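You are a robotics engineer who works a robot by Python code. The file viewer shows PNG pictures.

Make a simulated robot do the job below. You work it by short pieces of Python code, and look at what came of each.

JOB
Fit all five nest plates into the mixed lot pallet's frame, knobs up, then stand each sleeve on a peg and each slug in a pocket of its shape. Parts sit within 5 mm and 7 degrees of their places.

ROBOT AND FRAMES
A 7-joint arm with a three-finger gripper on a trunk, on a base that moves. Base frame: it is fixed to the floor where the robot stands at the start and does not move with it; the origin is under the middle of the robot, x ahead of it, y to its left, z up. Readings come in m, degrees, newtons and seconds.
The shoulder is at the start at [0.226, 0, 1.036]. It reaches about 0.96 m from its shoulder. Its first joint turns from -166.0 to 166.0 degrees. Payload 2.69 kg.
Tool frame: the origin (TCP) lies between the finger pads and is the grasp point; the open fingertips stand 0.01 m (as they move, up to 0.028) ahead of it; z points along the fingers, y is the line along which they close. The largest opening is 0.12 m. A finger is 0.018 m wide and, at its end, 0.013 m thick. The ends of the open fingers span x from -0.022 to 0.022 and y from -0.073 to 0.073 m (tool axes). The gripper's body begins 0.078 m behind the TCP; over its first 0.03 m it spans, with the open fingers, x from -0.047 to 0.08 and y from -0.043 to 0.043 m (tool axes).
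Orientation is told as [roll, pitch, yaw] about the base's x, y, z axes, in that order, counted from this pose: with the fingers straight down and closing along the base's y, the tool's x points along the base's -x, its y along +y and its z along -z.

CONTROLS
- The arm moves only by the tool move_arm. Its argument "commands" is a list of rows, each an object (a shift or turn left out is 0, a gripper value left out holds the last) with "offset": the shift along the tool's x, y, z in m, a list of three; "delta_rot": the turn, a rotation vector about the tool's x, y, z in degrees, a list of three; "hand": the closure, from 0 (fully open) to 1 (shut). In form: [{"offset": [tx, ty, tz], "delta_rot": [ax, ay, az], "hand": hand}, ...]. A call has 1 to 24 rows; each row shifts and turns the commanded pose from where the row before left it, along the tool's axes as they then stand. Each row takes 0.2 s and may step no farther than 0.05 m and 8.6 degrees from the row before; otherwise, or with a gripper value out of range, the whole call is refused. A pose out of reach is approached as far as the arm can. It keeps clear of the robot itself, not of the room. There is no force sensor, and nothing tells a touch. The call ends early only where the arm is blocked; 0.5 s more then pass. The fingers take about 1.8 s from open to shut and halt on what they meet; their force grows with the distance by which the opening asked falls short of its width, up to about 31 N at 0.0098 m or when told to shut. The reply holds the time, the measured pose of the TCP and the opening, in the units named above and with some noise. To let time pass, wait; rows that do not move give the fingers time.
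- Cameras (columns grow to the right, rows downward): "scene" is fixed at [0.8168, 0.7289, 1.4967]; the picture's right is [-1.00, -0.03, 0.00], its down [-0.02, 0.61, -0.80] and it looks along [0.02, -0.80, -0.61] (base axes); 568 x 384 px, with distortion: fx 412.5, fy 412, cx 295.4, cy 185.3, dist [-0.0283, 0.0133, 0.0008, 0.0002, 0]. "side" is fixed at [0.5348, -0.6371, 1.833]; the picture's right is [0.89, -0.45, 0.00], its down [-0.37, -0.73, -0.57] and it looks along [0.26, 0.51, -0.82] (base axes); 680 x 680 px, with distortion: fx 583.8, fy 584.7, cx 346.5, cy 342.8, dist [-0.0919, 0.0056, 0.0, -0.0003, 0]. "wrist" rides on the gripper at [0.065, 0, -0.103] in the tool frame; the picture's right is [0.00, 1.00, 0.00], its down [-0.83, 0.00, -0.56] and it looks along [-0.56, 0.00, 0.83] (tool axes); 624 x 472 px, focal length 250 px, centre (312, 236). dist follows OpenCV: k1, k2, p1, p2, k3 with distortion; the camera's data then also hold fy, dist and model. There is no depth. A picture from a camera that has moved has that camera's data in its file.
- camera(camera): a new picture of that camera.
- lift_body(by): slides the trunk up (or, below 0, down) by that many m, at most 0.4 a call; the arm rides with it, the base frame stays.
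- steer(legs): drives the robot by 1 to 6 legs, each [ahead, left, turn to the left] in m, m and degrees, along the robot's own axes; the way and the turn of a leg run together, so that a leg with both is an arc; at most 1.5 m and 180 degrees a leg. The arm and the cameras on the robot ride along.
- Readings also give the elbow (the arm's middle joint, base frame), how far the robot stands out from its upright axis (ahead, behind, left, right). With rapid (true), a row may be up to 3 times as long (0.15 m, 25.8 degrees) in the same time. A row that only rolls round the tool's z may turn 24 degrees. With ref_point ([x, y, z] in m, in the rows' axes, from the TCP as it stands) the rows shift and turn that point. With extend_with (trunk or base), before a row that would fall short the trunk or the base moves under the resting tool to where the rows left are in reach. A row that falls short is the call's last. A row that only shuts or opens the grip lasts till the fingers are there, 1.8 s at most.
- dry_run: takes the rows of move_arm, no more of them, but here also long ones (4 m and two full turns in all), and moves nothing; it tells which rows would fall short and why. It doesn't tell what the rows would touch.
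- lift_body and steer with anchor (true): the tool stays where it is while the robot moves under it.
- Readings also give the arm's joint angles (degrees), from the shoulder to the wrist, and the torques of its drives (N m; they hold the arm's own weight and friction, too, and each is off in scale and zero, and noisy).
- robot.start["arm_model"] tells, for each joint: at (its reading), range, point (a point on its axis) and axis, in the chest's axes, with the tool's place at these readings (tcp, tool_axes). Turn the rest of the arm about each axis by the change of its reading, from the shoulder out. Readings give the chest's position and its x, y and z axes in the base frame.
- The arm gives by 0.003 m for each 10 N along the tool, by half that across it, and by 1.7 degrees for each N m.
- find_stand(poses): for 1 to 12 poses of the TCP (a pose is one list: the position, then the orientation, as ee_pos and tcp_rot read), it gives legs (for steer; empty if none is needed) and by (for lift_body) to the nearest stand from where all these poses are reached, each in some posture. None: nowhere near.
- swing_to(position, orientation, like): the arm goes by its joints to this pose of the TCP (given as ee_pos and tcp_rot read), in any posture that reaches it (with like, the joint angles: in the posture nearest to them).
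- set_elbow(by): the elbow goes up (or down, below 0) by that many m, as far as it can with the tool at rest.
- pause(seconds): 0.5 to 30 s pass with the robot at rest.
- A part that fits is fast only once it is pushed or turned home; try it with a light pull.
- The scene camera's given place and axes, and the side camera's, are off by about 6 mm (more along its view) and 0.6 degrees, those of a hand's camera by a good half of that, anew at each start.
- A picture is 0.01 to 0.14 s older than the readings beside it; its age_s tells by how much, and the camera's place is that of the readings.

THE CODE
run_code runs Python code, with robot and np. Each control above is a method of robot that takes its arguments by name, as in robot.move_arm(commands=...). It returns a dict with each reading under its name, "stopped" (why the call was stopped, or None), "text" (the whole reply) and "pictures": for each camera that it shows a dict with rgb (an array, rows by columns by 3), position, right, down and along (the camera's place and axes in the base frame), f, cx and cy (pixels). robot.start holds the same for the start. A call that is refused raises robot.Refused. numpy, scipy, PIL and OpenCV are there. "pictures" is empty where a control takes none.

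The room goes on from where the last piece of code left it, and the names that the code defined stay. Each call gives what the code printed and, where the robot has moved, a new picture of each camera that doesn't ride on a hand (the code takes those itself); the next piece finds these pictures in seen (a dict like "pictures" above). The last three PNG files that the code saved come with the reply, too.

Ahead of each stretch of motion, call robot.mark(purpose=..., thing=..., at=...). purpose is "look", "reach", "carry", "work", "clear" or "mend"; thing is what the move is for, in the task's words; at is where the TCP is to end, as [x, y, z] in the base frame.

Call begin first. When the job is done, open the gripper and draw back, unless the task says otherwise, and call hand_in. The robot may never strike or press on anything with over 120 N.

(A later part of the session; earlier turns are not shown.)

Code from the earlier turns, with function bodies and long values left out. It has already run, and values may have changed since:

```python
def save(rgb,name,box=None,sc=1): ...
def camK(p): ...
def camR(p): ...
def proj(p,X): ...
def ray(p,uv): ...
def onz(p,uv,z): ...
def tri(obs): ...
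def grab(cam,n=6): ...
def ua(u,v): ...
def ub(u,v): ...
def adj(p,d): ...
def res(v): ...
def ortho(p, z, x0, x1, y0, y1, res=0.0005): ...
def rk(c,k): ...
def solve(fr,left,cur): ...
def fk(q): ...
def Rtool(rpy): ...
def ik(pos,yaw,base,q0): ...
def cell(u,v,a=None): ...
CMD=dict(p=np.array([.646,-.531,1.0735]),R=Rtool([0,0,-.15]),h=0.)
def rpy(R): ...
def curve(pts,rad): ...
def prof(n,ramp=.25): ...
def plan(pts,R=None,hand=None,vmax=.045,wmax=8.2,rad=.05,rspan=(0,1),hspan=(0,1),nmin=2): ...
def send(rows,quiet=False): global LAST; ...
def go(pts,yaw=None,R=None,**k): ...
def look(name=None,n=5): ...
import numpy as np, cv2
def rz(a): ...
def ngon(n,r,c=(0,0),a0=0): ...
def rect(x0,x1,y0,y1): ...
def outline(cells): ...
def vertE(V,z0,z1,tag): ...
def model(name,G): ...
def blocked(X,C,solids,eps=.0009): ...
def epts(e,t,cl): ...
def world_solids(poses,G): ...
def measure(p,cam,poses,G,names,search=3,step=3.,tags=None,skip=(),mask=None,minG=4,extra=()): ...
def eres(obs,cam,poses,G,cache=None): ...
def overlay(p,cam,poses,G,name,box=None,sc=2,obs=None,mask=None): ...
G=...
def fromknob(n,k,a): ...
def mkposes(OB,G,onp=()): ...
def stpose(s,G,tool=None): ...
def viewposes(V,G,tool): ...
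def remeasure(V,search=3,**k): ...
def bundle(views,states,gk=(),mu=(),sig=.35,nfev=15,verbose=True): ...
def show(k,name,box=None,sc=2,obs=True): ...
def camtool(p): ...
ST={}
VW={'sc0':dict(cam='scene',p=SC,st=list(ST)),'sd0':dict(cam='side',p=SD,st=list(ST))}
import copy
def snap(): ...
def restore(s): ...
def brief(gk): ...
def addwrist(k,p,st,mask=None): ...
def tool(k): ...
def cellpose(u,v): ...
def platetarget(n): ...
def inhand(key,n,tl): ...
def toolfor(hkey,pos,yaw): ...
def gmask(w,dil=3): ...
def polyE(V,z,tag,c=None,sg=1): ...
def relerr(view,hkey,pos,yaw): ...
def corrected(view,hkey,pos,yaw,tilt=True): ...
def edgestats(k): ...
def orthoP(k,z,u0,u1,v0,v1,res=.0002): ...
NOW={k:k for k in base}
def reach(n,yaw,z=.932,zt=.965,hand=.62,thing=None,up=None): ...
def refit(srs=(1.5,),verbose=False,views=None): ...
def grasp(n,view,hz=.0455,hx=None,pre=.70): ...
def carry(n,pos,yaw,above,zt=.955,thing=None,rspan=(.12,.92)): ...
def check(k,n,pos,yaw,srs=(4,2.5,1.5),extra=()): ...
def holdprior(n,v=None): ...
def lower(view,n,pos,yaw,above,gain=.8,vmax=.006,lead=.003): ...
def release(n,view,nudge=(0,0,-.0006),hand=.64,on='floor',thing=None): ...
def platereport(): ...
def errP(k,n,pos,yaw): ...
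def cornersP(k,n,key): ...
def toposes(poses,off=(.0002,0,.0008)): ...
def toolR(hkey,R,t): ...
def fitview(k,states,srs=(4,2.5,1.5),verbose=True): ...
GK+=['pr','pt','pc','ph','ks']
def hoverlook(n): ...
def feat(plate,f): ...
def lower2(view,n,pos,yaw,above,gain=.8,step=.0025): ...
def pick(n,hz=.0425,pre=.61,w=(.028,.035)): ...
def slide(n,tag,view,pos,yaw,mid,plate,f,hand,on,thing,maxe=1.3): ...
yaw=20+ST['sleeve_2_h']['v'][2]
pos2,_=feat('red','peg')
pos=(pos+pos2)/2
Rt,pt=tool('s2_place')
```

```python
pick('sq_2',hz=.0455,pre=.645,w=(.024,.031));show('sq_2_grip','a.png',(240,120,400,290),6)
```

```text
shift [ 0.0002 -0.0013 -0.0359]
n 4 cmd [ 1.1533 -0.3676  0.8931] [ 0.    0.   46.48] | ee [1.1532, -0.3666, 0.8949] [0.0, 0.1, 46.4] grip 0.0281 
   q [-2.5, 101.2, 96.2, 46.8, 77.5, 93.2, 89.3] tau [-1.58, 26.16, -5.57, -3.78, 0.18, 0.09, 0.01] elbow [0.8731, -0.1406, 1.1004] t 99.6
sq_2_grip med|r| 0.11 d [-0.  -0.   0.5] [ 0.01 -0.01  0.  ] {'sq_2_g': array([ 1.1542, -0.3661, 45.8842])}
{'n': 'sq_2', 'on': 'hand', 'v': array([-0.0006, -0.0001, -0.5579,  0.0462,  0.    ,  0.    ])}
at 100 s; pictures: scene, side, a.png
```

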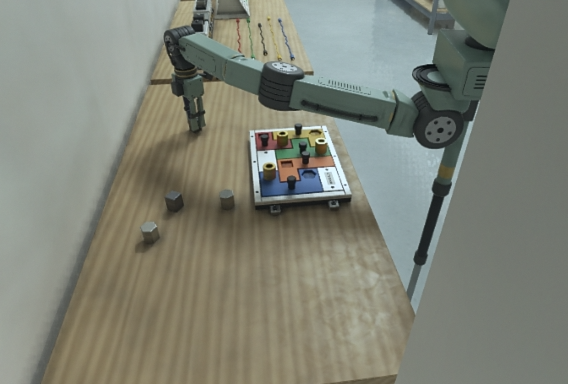

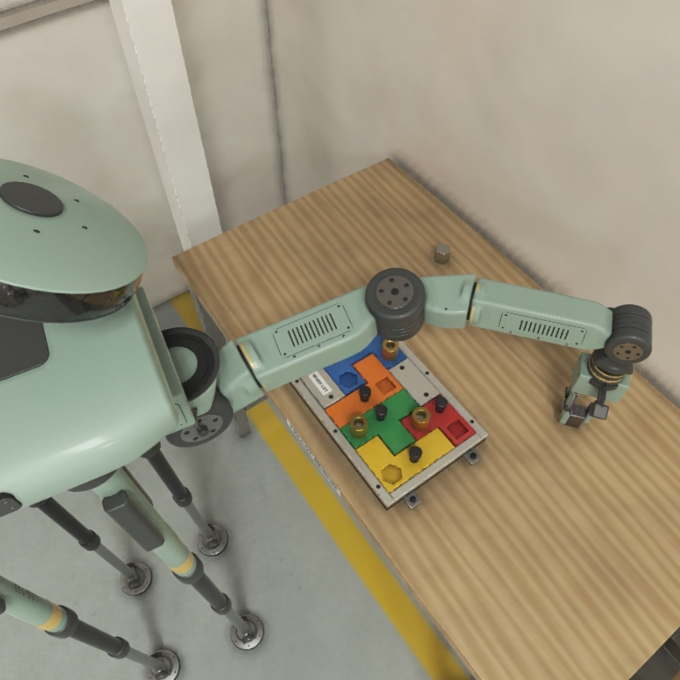

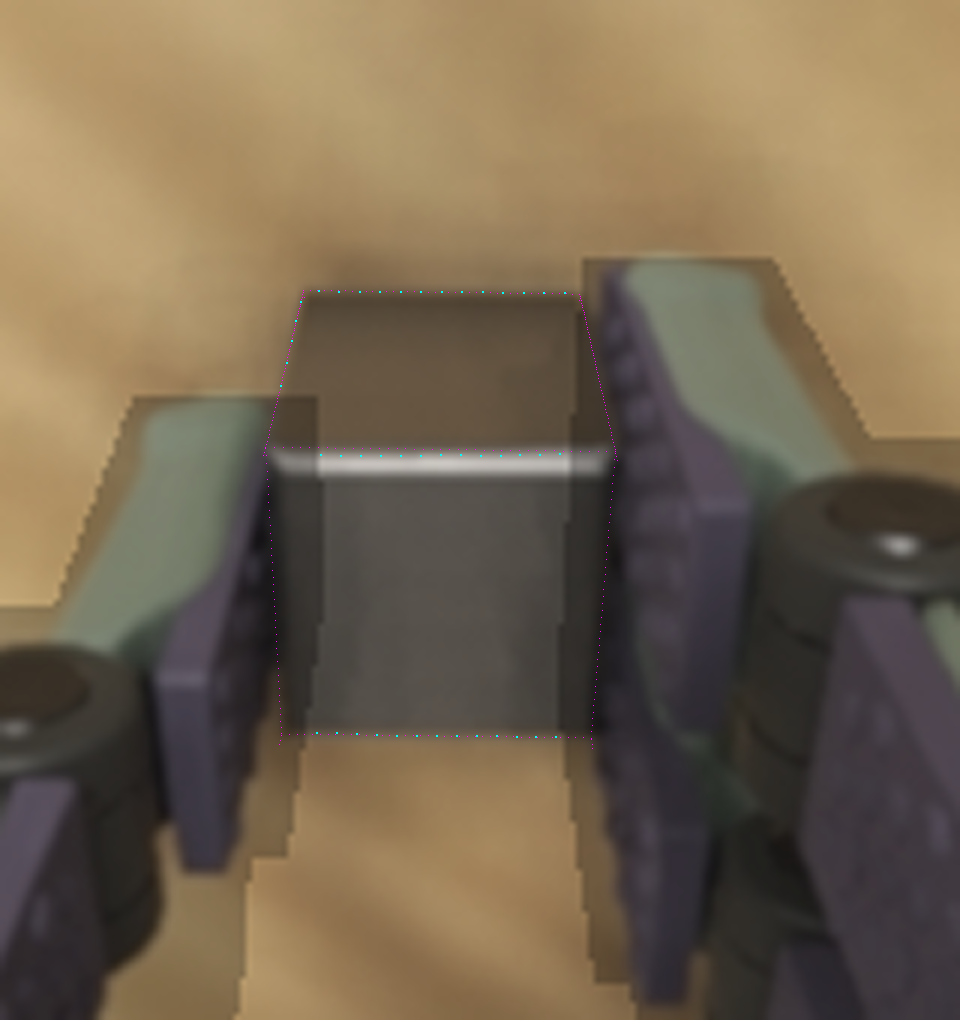

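```python
def slugprior(n,per):
    v=ST[n+'_h']['v'].copy();v[1]=(v[1]+.0003)/2;a0=np.round(v[2]/per)*per;v[2]=a0+(v[2]-a0)*.5
    ST[n+'_h']['v']=v.copy();ST[n+'_h']['prior']=(v.copy(),np.array([.001,.00015,.3,.0002,.12,.12]))
def fresh(plate):
    k=NOW[plate];k2=plate+'_%d_f'%len(ST);ST[k2]=copy.deepcopy(ST[k]);NOW[plate]=k2;return k2
slugprior('sq_2',90)
pos,yaw=feat('red','sq');yaw+=180
carry('sq_2',pos,yaw,.0125,.955,thing='square slug')
kk=fresh('red');check('q2_place','sq_2',pos,yaw,extra=[kk]);pos2,yaw2=feat('red','sq');print((pos2-pos)*1000,yaw2+180-yaw);print(errP('q2_place','sq_2',pos2,yaw2+180));show('q2_place','a.png',(180,40,480,340),4)
Rt,pt=tool('q2_place');print((pt-CMD['p'])*1000)
```

```text
tool target [ 0.9356 -0.292   0.9138] [ 0.      0.     99.1683]
n 11 cmd [ 0.9356 -0.292   0.9263] [ 0.    0.   99.17] | ee [0.9348, -0.2919, 0.9273] [-0.1, -0.1, 98.8] grip 0.0281 
   q [-35.8, 108.9, 83.5, 110.7, 70.2, 89.2, 5.1] tau [-1.6, 16.18, -8.69, -5.69, 0.24, 0.08, 0.06] elbow [0.8144, 0.0503, 1.1554] t 102.0
q2_place med|r| 0.26 d [-0.6  1.   0.2] [-0.06 -0.02  0.08] {'sq_2_h': array([-0.0008, -0.0001, -0.0848,  0.0461, -0.0339,  0.0328]), 'red_46_f': array([  0.9279,  -0.2429, -81.6589])}
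error mm (pallet axes) [-0.96  0.71 14.48] deg [-0.02 -0.09 -0.05]
[-0.2506 -0.8788  0.    ] -0.5482426114504477
(array([-0.5809,  1.5417, 14.4757]), array([-0.0195, -0.0881,  0.5023]))
[-1.35    0.3488  1.8759]
at 102 s; pictures: scene, side, a.png
```

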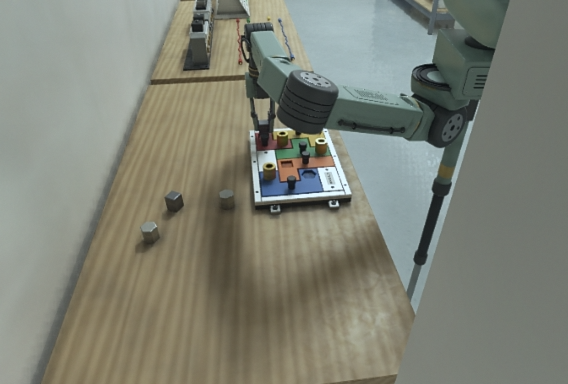

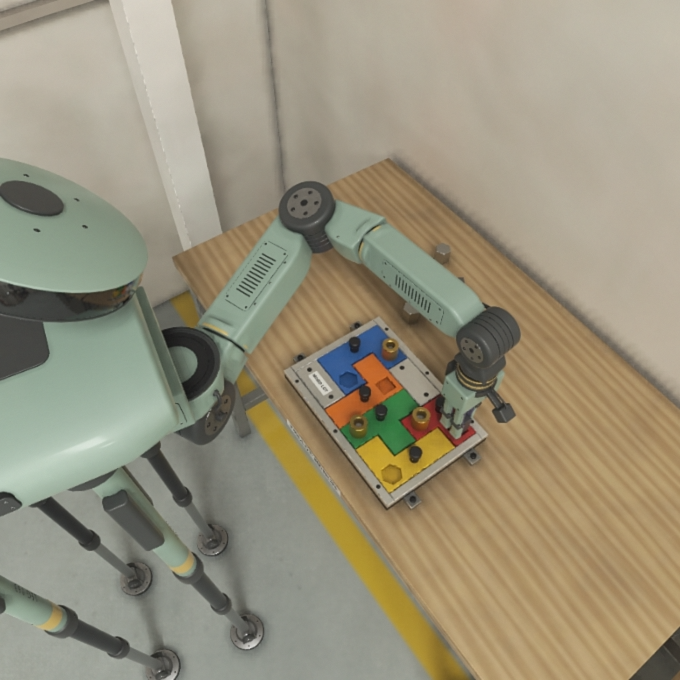

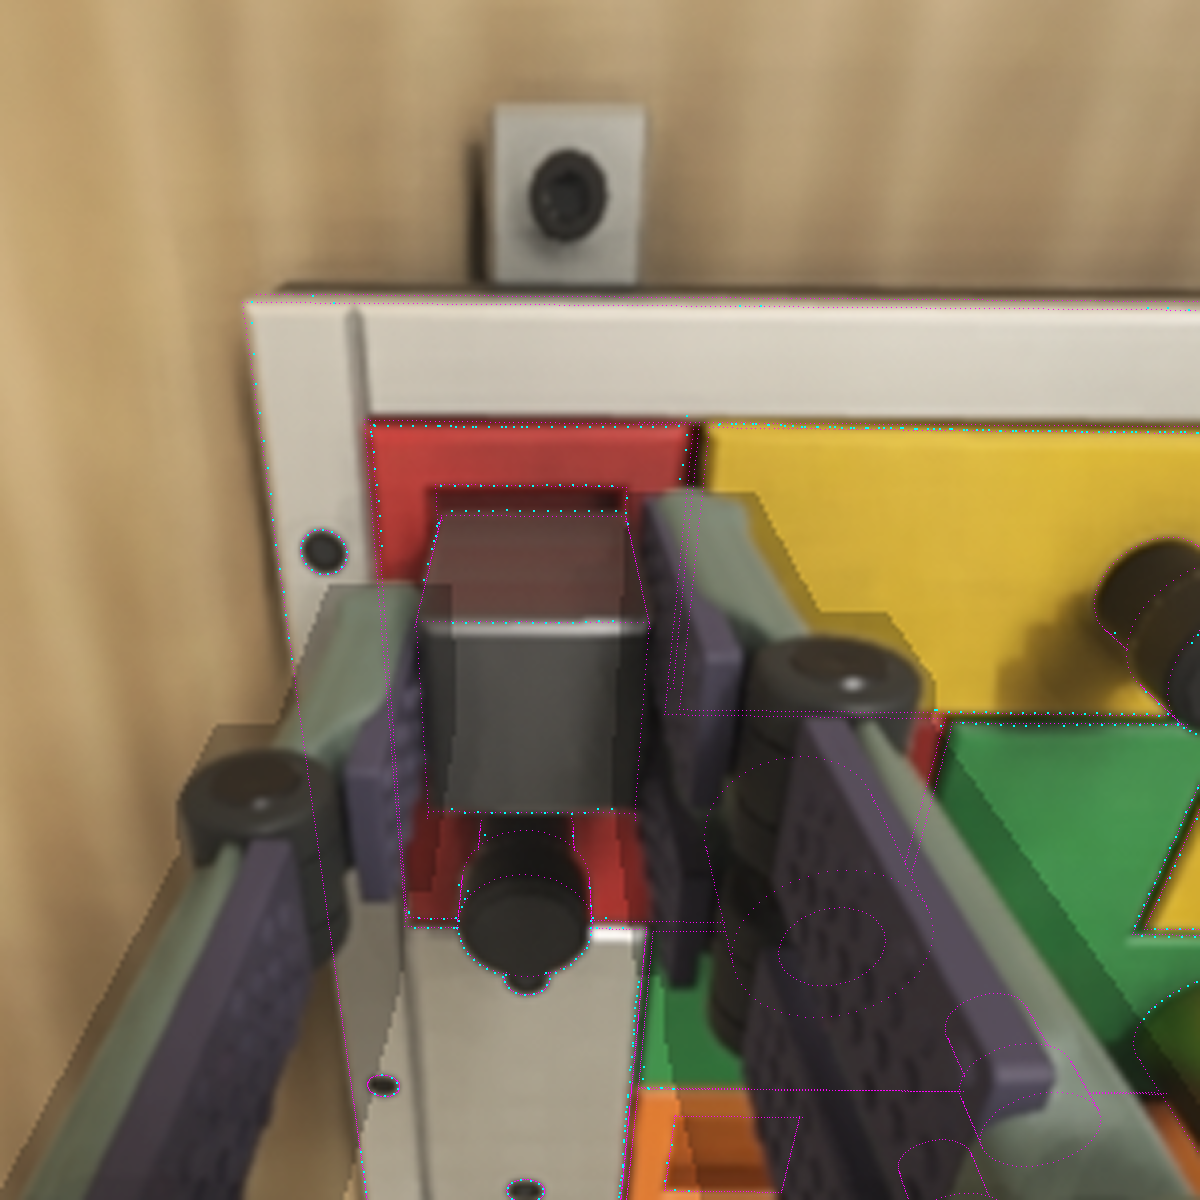

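```python
pos=pos+.6*(pos2-pos);yaw=yaw+.5*(yaw2+180-yaw)
lower2('q2_place','sq_2',pos,yaw,.0098,gain=.75,step=.004)
check('q2_place2','sq_2',pos,yaw,(2.5,1.5))
def slide2(n,tag,view,pos,yaw,hand,thing,maxe=.75,gain=.6):
    e,a=errP(view,n,pos,yaw)
    if np.abs(e[:2]).max()>maxe: return
    lower2(view,n,pos,yaw+a[2]*.5,.0055,gain=gain,step=.002)
    check(tag+'_in0',n,pos,yaw,(2.5,1.5));e,a=errP(tag+'_in0',n,pos,yaw)
    if e[2]>6.8: show(tag+'_in0','a.png',(200,80,450,300),4);return
    lower2(tag+'_in0',n,pos,yaw+a[2],-.0008,gain=.4,step=.003)
    check(tag+'_in',n,pos,yaw,(2.5,1.5));show(tag+'_in','a.png',(200,80,450,300),4)
slide2('sq_2','q2','q2_place2',pos,yaw,.65,'square slug')
```

```text
n 3 cmd [ 0.9362 -0.2928  0.9216] [ 0.    0.   98.94] | ee [0.9362, -0.2922, 0.9219] [-0.1, -0.1, 98.8] grip 0.0281 
   q [-35.6, 108.5, 84.2, 110.6, 70.8, 88.8, 5.3] tau [-1.69, 16.88, -9.45, -4.76, 0.1, 0.12, -0.01] elbow [0.8148, 0.0475, 1.152] t 102.9
q2_place2 med|r| 0.28 d [0.2 1.1 0.3] [-0.06 -0.1   0.08] {'sq_2_h': array([-0.0007, -0.0001, -0.1209,  0.0461, -0.0343,  0.0343])}
error mm (pallet axes) [1.7  0.64 9.  ] deg [ 0.   -0.15  0.14]
at 103 s; pictures: scene, side
```

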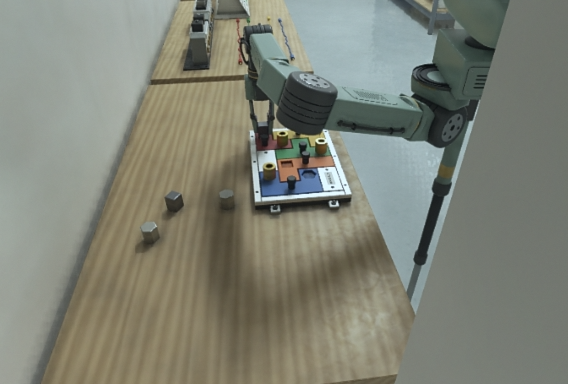

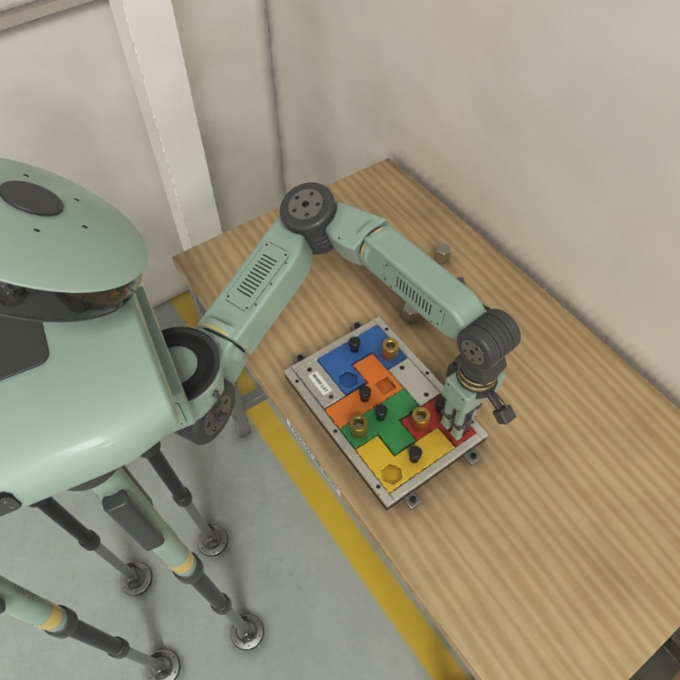

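```python
pc,Rc=corrected('q2_place2','sq_2_h',pos+[0,0,.0068],yaw+.14,tilt=False);c=CMD['p'].copy();pc[:2]=c[:2]+.75*(pc[:2]-c[:2])
send(toposes([(Rc,np.r_[pc[:2],c[2]]),(Rc,np.r_[pc[:2],c[2]-.0008]),(Rc,pc)],off=(0,0,0))+[{}])
check('q2_place3','sq_2',pos,yaw,(2.5,1.5));show('q2_place3','a.png',(240,120,400,290),6)
```

```text
n 4 cmd [ 0.9351 -0.2935  0.9194] [ 0.    0.   98.94] | ee [0.9347, -0.2916, 0.92] [-0.1, -0.1, 98.8] grip 0.0281 
   q [-35.5, 108.4, 84.3, 110.8, 70.9, 88.6, 5.0] tau [-1.75, 16.49, -9.1, -4.93, 0.2, 0.07, -0.05] elbow [0.8148, 0.0475, 1.152] t 103.7
q2_place3 med|r| 0.29 d [0.2 0.2 0.3] [-0.02 -0.08  0.06] {'sq_2_h': array([-0.0008, -0.0001, -0.1415,  0.0462, -0.0344,  0.014 ])}
error mm (pallet axes) [ 0.27 -0.32  7.22] deg [ 0.01 -0.12  0.12]
at 104 s; pictures: scene, side, a.png
```

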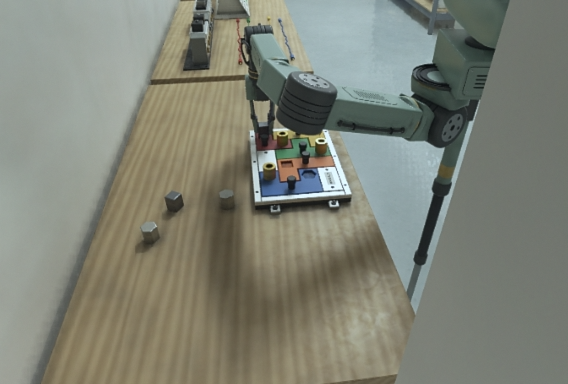

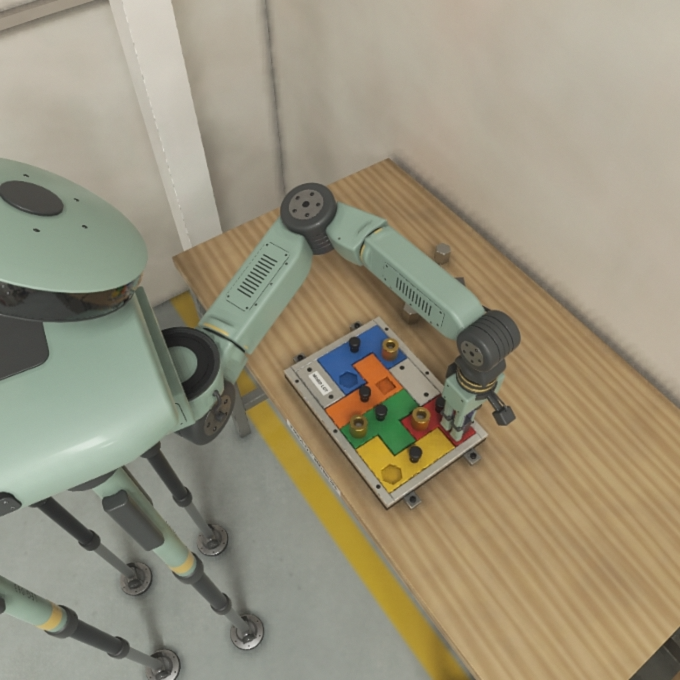

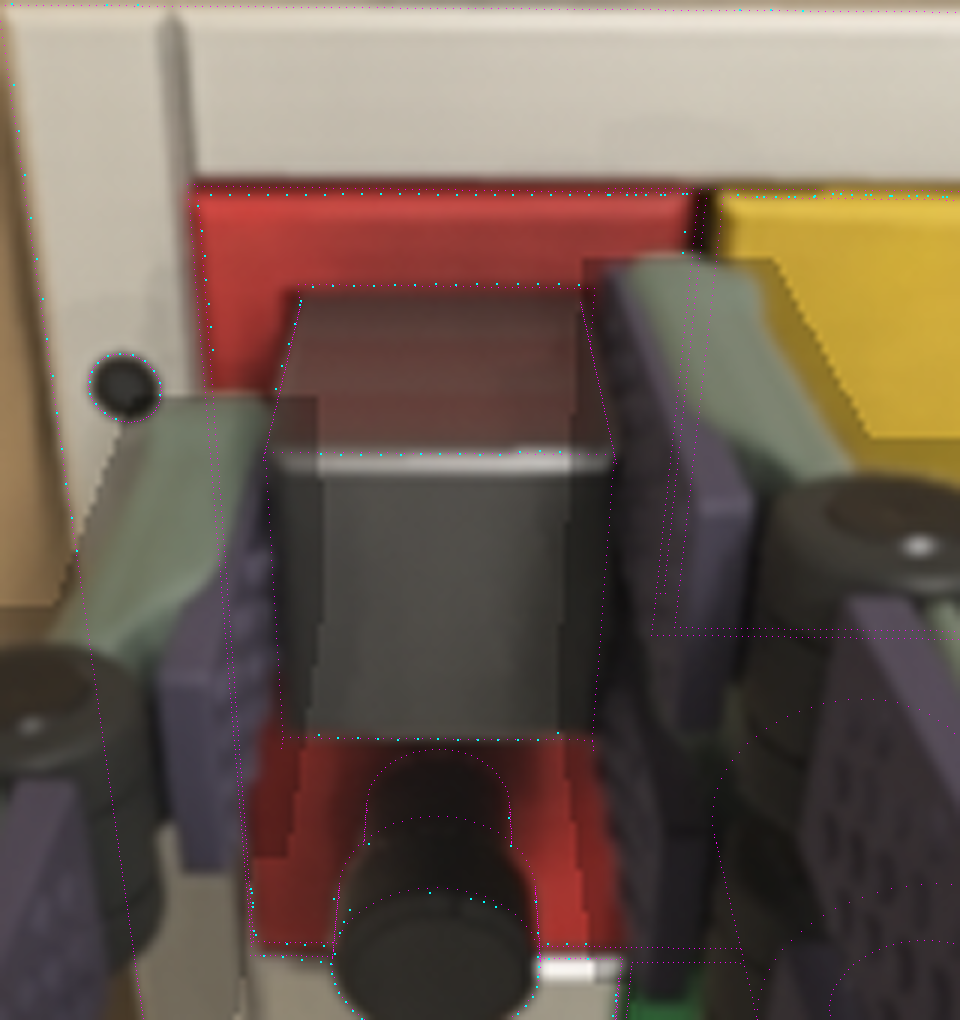

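```python
lower2('q2_place3','sq_2',pos,yaw+.12,-.0008,gain=0.,step=.003)
check('q2_in','sq_2',pos,yaw,(2.5,1.5));show('q2_in','a.png',(240,120,400,290),6,obs=False)
```

```text
n 5 cmd [ 0.9351 -0.2935  0.9114] [ 0.    0.   98.94] | ee [0.9351, -0.2933, 0.914] [-0.1, -0.2, 98.8] grip 0.0281 
   q [-35.5, 108.0, 85.0, 111.2, 71.6, 88.1, 4.8] tau [-1.05, 16.04, -9.19, -4.95, 0.15, -0.28, 0.0] elbow [0.8198, 0.0502, 1.1529] t 104.9
q2_in med|r| 0.26 d [ 0.1  1.5 -0.2] [-0.09 -0.07  0.08] {'sq_2_h': array([-0.0008, -0.0001, -0.19  ,  0.0462, -0.0382,  0.012 ])}
error mm (pallet axes) [0.46 0.45 0.25] deg [ 0.05 -0.12  0.1 ]
at 105 s; pictures: scene, side, a.png
```

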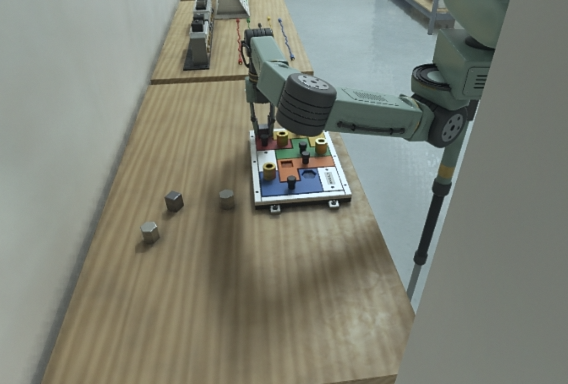

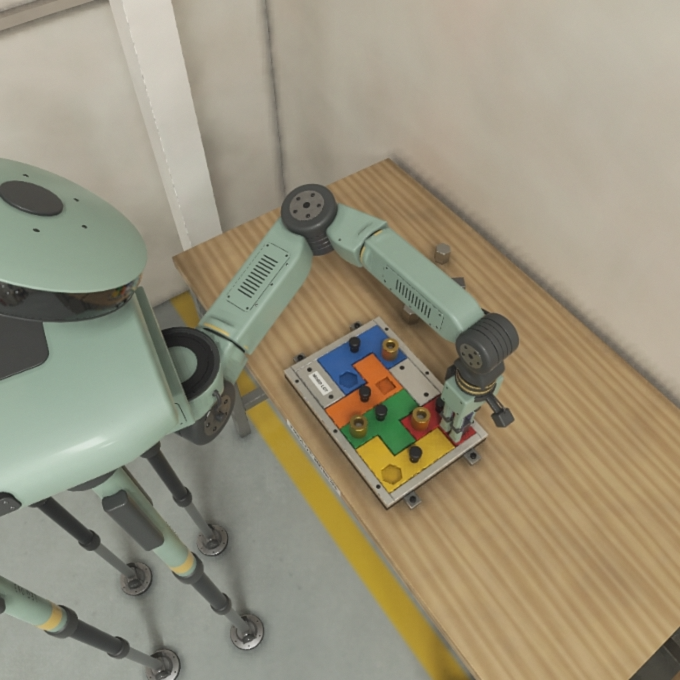

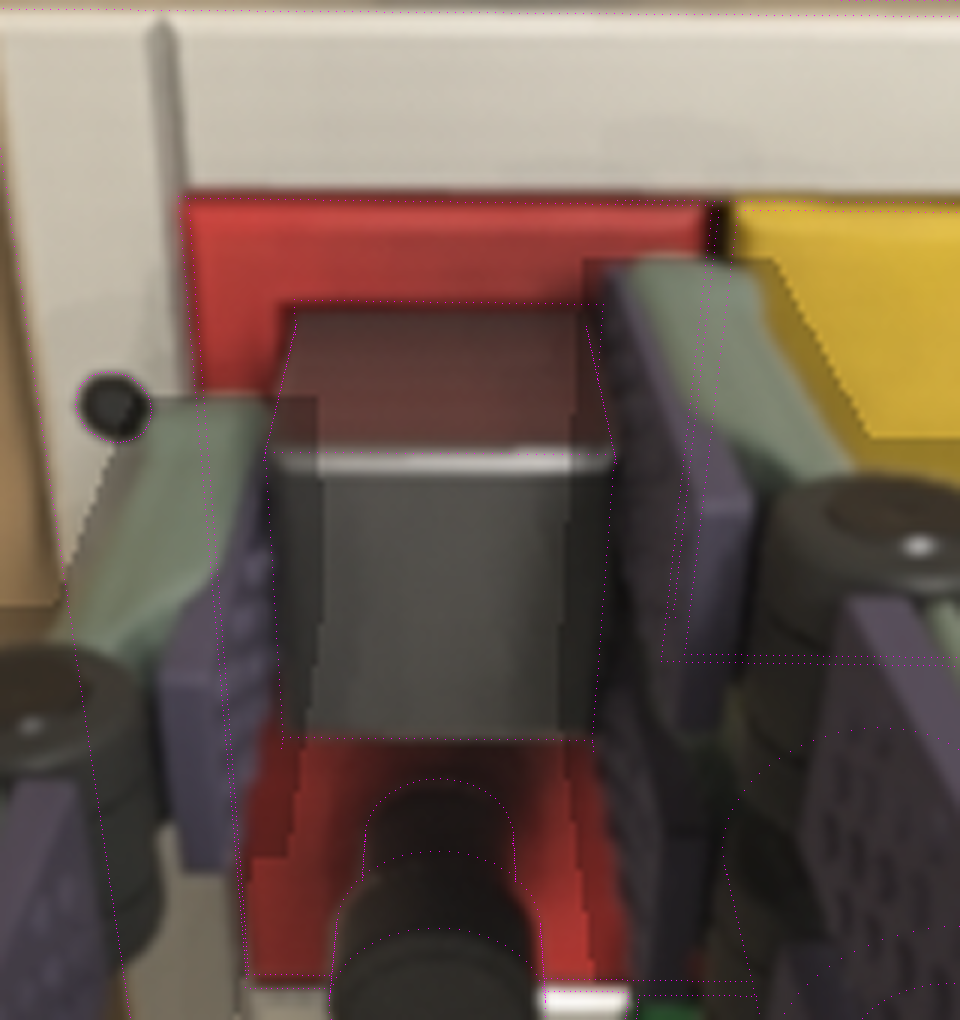

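```python
release('sq_2','q2_in',None,hand=.645,on='pocket',thing='square slug');show('sq_2_rel','b.png',(240,120,400,290),6,obs=False)
print((ST['sq_2_f']['v'][:2]-pos[:2])*1000)
reach('hex_1',ST['hex_1']['v'][2]+120,z=.926,zt=.975,hand=.54,thing='hexagonal slug')
k=hoverlook('hex_1')
```

```text
n 1 cmd [ 0.9351 -0.2935  0.9114] [ 0.    0.   98.94] | ee [0.9351, -0.2936, 0.9137] [-0.1, -0.2, 98.8] grip 0.0429 
   q [-35.4, 108.0, 85.1, 111.1, 71.6, 88.0, 4.8] tau [-1.95, 15.84, -8.39, -4.68, 0.13, 0.13, 0.04] elbow [0.8188, 0.0475, 1.1534] t 105.4
sq_2_rel med|r| 0.26 d [0.  1.1 0. ] [-0.08 -0.09  0.04] {'sq_2_f': array([ 0.9358, -0.2919, 97.7529])}
[0.5734 0.0509]
every row is in reach
n 12 cmd [ 1.0004 -0.014   0.926 ] [  0.     0.   104.66] | ee [1.0004, -0.0147, 0.9278] [-0.2, -0.1, 104.6] grip 0.0552 
   q [-64.7, 102.5, 81.4, 101.5, 76.1, 95.7, 36.8] tau [-1.63, 18.44, -8.72, -3.89, 0.1, 0.15, -0.01] elbow [0.699, 0.1794, 1.1175] t 108.3
hex_1_hover med|r| 0.25 d [0.8 1.2 0.2] [-0.04 -0.06 -0.05] {'hex_1': array([  1.0002,  -0.0143, -14.8482])}
change [-0.0002 -0.0003  0.4898]
at 108 s; pictures: scene, side, b.png, a.png
```

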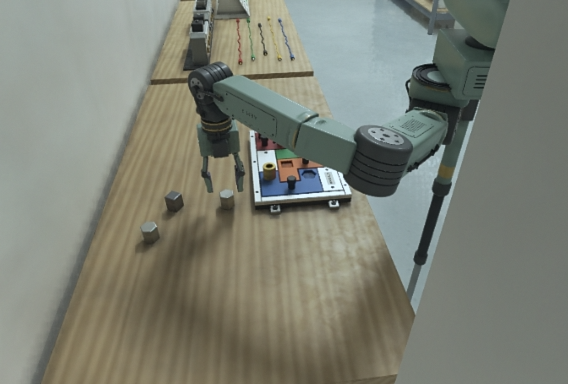

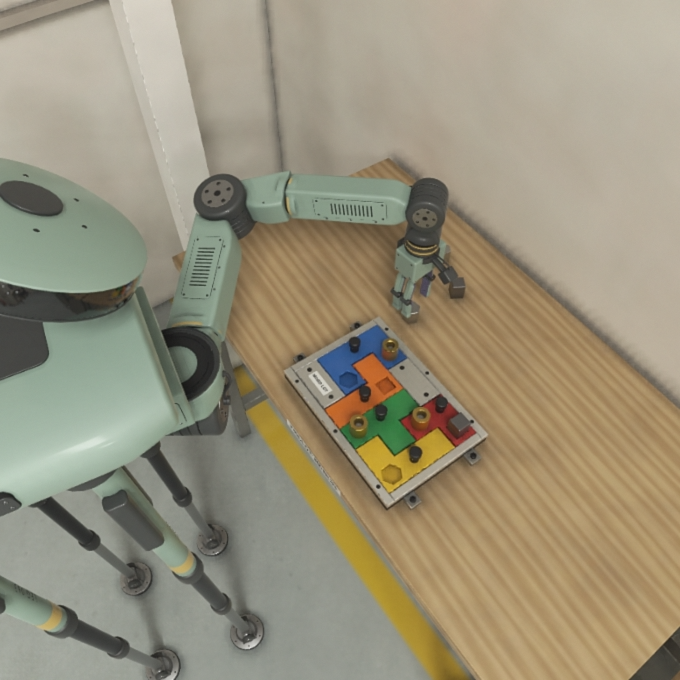

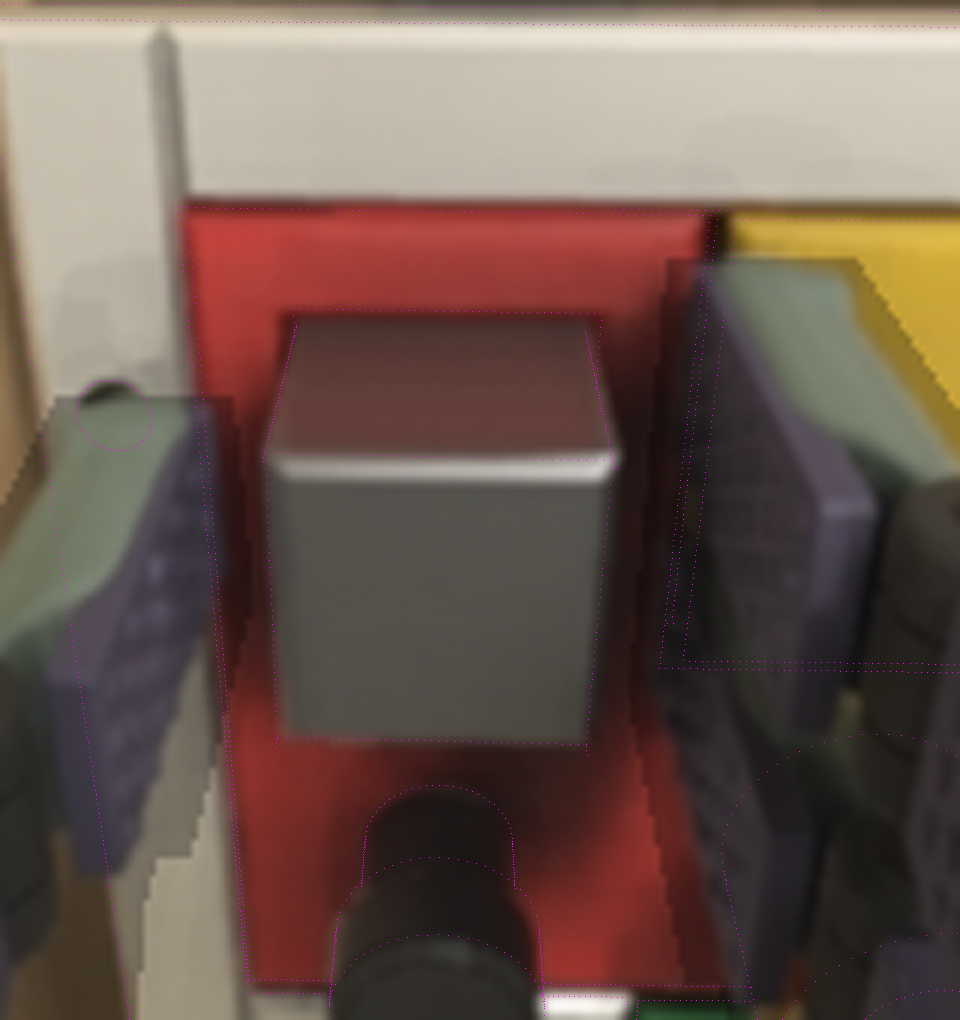

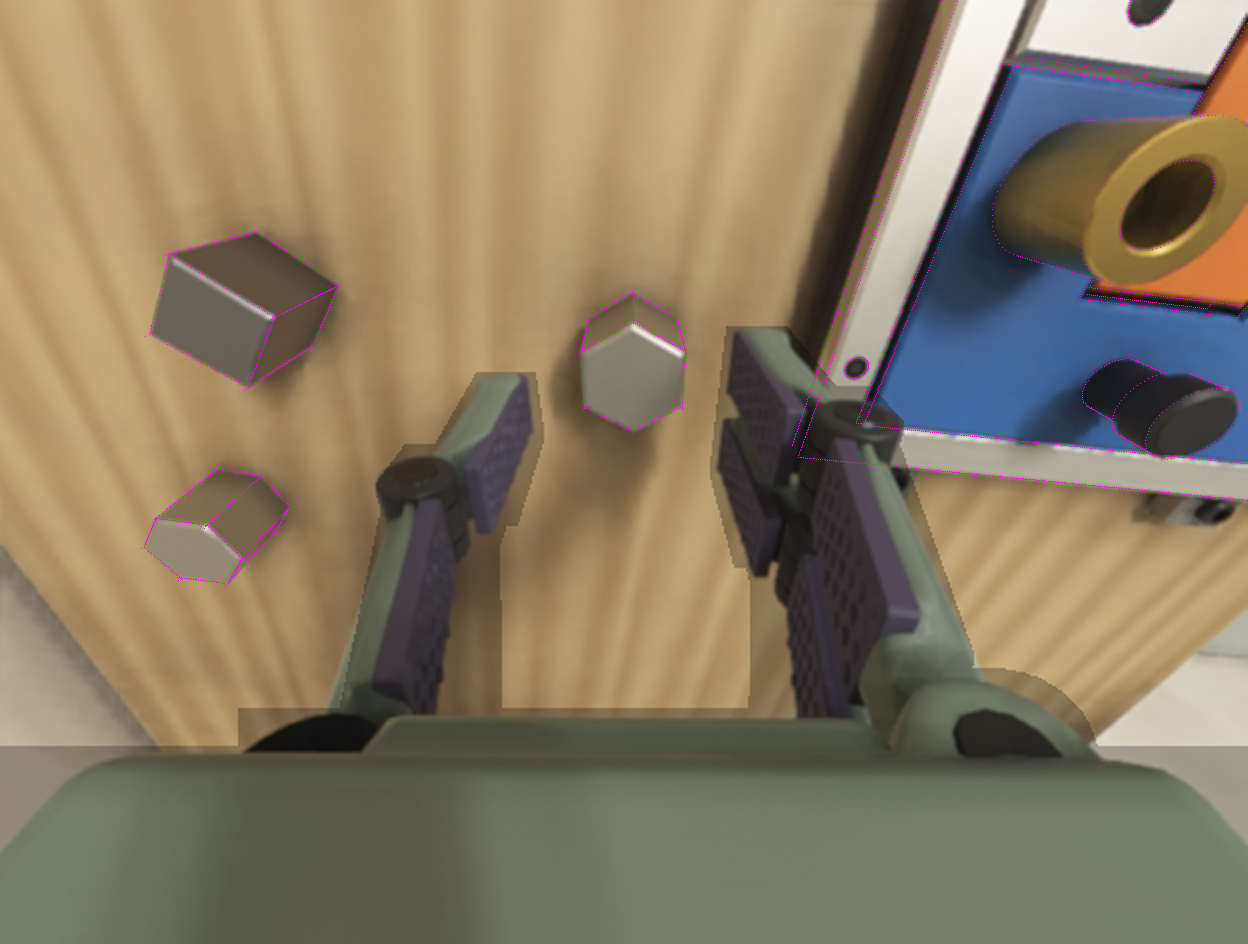

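```python
pick('hex_1',hz=.0445,pre=.61,w=(.028,.035));show('hex_1_grip','b.png',(240,120,400,290),6);slugprior('hex_1',60)
pos,yp=feat('blue','hex');yaw=yp+30-180;print(yaw-ST['hex_1_h']['v'][2])
assert abs(yaw-ST['hex_1_h']['v'][2]-68.7)<3
carry('hex_1',pos,yaw,.0115,.975,thing='hexagonal slug')
kk=fresh('blue');check('h1_place','hex_1',pos,yaw,extra=[kk]);pos2,yp2=feat('blue','hex');print((pos2-pos)*1000,yp2-yp);print(errP('h1_place','hex_1',pos2,yaw+yp2-yp));show('h1_place','a.png',(130,20,500,340),3.5)
Rt,pt=tool('h1_place');print((pt-CMD['p'])*1000)
```

```text
shift [-0.0011 -0.0014 -0.0353]
n 4 cmd [ 0.9994 -0.0154  0.8907] [  0.     0.   104.66] | ee [1.0007, -0.015, 0.8922] [-0.1, -0.2, 104.6] grip 0.032 
   q [-65.0, 100.0, 84.5, 103.5, 79.1, 92.9, 36.1] tau [-1.79, 18.5, -9.79, -3.94, 0.12, 0.19, 0.04] elbow [0.7009, 0.1856, 1.0996] t 110.8
hex_1_grip med|r| 0.22 d [-0.1  1.1 -0.5] [-0.06 -0.08 -0.06] {'hex_1_g': array([  1.0002,  -0.0126, -15.7689])}
{'n': 'hex_1', 'on': 'hand', 'v': array([  -0.0024,   -0.    , -120.2458,    0.043 ,    0.    ,    0.    ])}
68.769121168541
tool target [ 0.8044 -0.11    0.9105] [ 0.      0.     68.7691]
n 12 cmd [ 0.8044 -0.11    0.922 ] [ 0.    0.   68.77] | ee [0.8031, -0.1107, 0.9244] [0.0, 0.1, 69.0] grip 0.032 
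   q [-74.5, 99.8, 68.7, 140.1, 67.2, 95.6, 42.3] tau [-1.43, 12.14, -6.39, -5.31, 0.17, 0.1, -0.03] elbow [0.6454, 0.2111, 1.1113] t 113.9
h1_place med|r| 0.26 d [ 0.4  1.2 -0.4] [-0.06  0.03 -0.04] {'hex_1_h': array([  -0.0023,    0.0001, -119.937 ,    0.0429,    0.0062,    0.0449]), 'blue_50_f': array([ 0.847 , -0.0511, 98.4782])}
error mm (pallet axes) [ 0.01 -0.44 13.57] deg [-0.21  0.11  0.34]
[-0.2128 -0.1891  0.    ] -0.16796684610689283
(array([ 0.2445, -0.2888, 13.5712]), array([-0.2127,  0.1088,  0.5068]))
[ 0.1266 -0.2592  2.036 ]
at 114 s; pictures: scene, side, b.png, a.png
```

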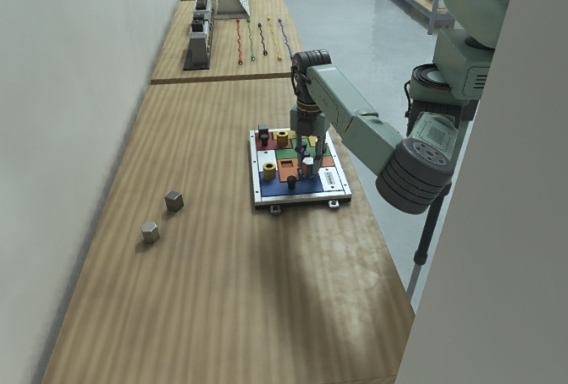

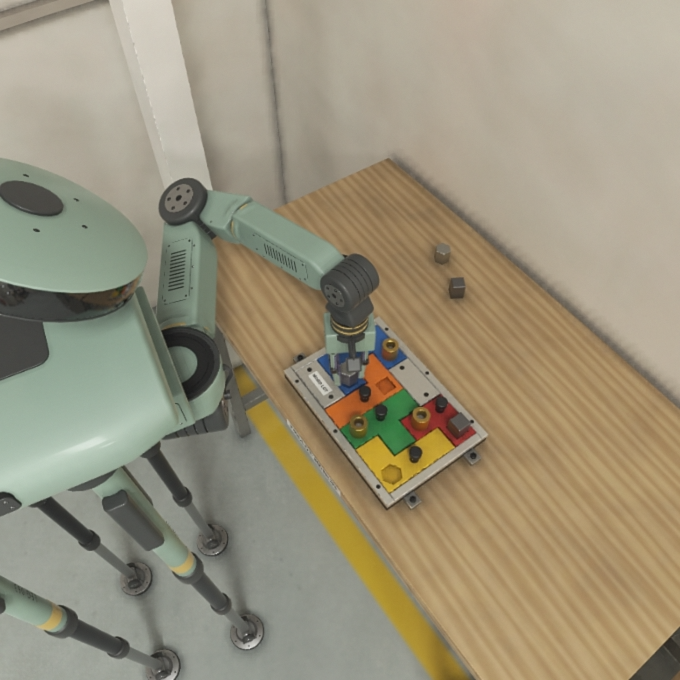

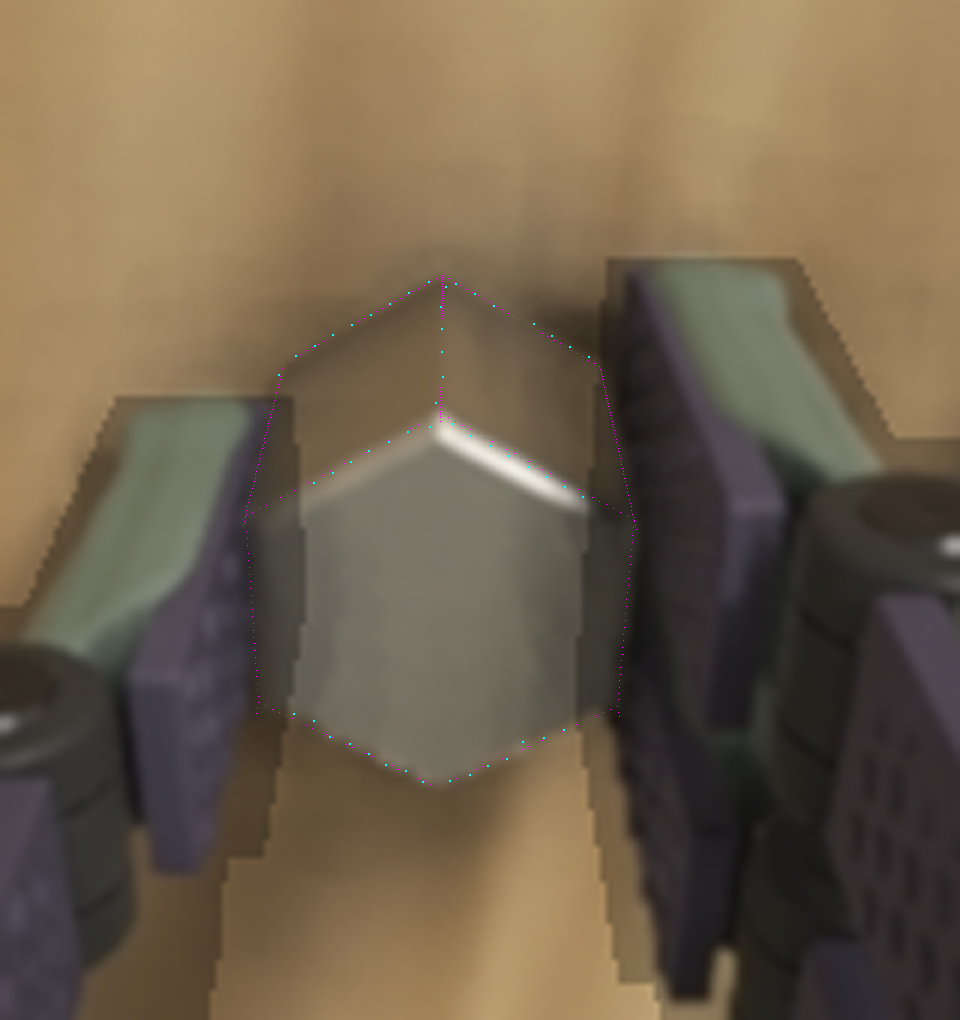

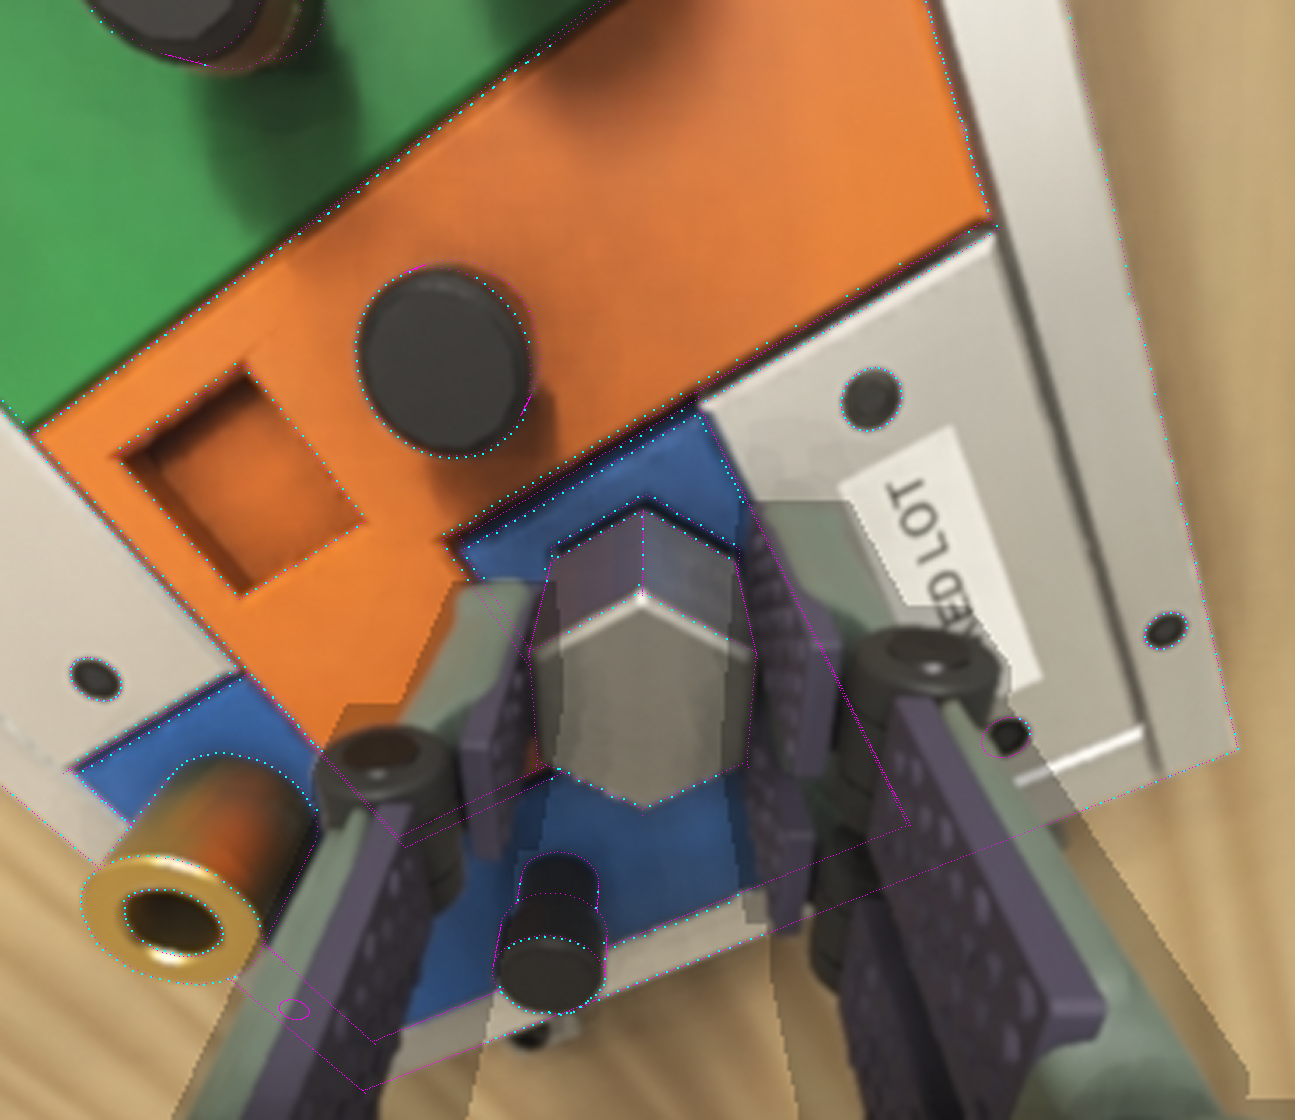

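```python
pos=(pos+pos2)/2;yaw+=(yp2-yp)/2
def insert(n,tag,view,pos,yaw,hand,thing,gain0=.3):
    e,a=errP(view,n,pos,yaw)
    lower2(view,n,pos,yaw+a[2]*.5,.0090,gain=gain0,step=.004)
    k=tag+'_m';check(k,n,pos,yaw,(2.5,1.5));e,a=errP(k,n,pos,yaw)
    big=np.hypot(*e[:2])>.55
    pc,Rc=corrected(k,n+'_h',pos+[0,0,.006],yaw+a[2],tilt=False);c=CMD['p'].copy();pc[:2]=c[:2]+(.7 if big else .3)*(pc[:2]-c[:2])
    ps=([(Rc,np.r_[pc[:2],c[2]-.0002])] if big else [])+[(Rc,np.r_[pc[:2],c[2]-.0014]),(Rc,pc)]
    send(toposes(ps,off=(0,0,0))+[{}])
    k=tag+'_in0';check(k,n,pos,yaw,(2.5,1.5));e,a=errP(k,n,pos,yaw)
    if e[2]>7.1: show(k,'a.png',(240,120,400,290),6);return
    lower2(k,n,pos,yaw+a[2],-.0007,gain=.3,step=.003)
    k=tag+'_in';check(k,n,pos,yaw,(2.5,1.5));e,a=errP(k,n,pos,yaw)
    if abs(e[2])>1.3: show(k,'a.png',(240,120,400,290),6);return
    release(n,k,None,hand=hand,on='pocket',thing=thing);print((ST[n+'_f']['v'][:2]-pos[:2])*1000,ST[n+'_f']['v'][2]-yaw)
    show(n+'_rel','b.png',(240,120,400,290),6,obs=False)
insert('hex_1','h1','h1_place',pos,yaw,.62,'hexagonal slug')
```

```text
n 3 cmd [ 0.8043 -0.1099  0.9175] [ 0.    0.   68.56] | ee [0.805, -0.109, 0.9192] [0.0, 0.1, 68.5] grip 0.032 
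   q [-74.6, 99.4, 69.5, 140.4, 68.0, 95.4, 42.9] tau [-0.86, 12.61, -6.18, -5.32, 0.23, 0.05, -0.03] elbow [0.6447, 0.2134, 1.1068] t 114.7
h1_m med|r| 0.24 d [-0.3  0.8 -0.1] [-0.16  0.07 -0.01] {'hex_1_h': array([  -0.0023,    0.0001, -119.9909,    0.043 ,    0.006 ,    0.0371])}
error mm (pallet axes) [0.37 0.4  8.71] deg [-0.29  0.17 -0.13]
n 3 cmd [ 0.8042 -0.11    0.9148] [ 0.    0.   68.56] | ee [0.8035, -0.1093, 0.9151] [0.1, 0.1, 68.5] grip 0.032 
   q [-74.6, 99.2, 70.0, 140.6, 68.6, 95.2, 42.8] tau [-1.71, 12.38, -6.58, -5.11, 0.19, 0.09, -0.01] elbow [0.6457, 0.2091, 1.1046] t 115.4
h1_in0 med|r| 0.25 d [ 0.4  0.6 -0. ] [-0.14  0.04 -0.04] {'hex_1_h': array([  -0.0024,    0.0002, -120.0607,    0.043 ,    0.0156,    0.0171])}
error mm (pallet axes) [0.54 0.19 5.15] deg [-0.21  0.13 -0.2 ]
n 4 cmd [ 0.8041 -0.1101  0.9089] [ 0.    0.   68.56] | ee [0.8046, -0.1079, 0.9116] [0.0, 0.1, 68.5] grip 0.032 
   q [-74.9, 98.8, 70.7, 141.0, 69.4, 94.9, 42.9] tau [-1.17, 12.4, -6.52, -5.18, 0.22, 0.13, -0.04] elbow [0.6453, 0.2108, 1.1039] t 116.5
h1_in med|r| 0.23 d [-0.6  0.3 -0.8] [-0.15  0.11 -0.05] {'hex_1_h': array([  -0.0024,    0.0002, -120.0735,    0.043 ,    0.0088,    0.0148])}
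error mm (pallet axes) [0.1  1.24 0.22] deg [-0.25  0.13 -0.22]
n 1 cmd [ 0.8041 -0.1101  0.9089] [ 0.    0.   68.56] | ee [0.8047, -0.1079, 0.9116] [0.0, 0.1, 68.5] grip 0.0457 
   q [-74.9, 98.8, 70.8, 141.0, 69.4, 94.9, 42.9] tau [-1.51, 12.74, -5.89, -4.98, 0.14, 0.15, 0.0] elbow [0.6453, 0.2108, 1.1039] t 117.3
hex_1_rel med|r| 0.24 d [-0.4  0.3 -0.6] [-0.14  0.05 -0.05] {'hex_1_f': array([  0.8049,  -0.1066, -51.8688])}
[-0.0832  1.1552] -0.4310771340280013
at 117 s; pictures: scene, side, b.png
```

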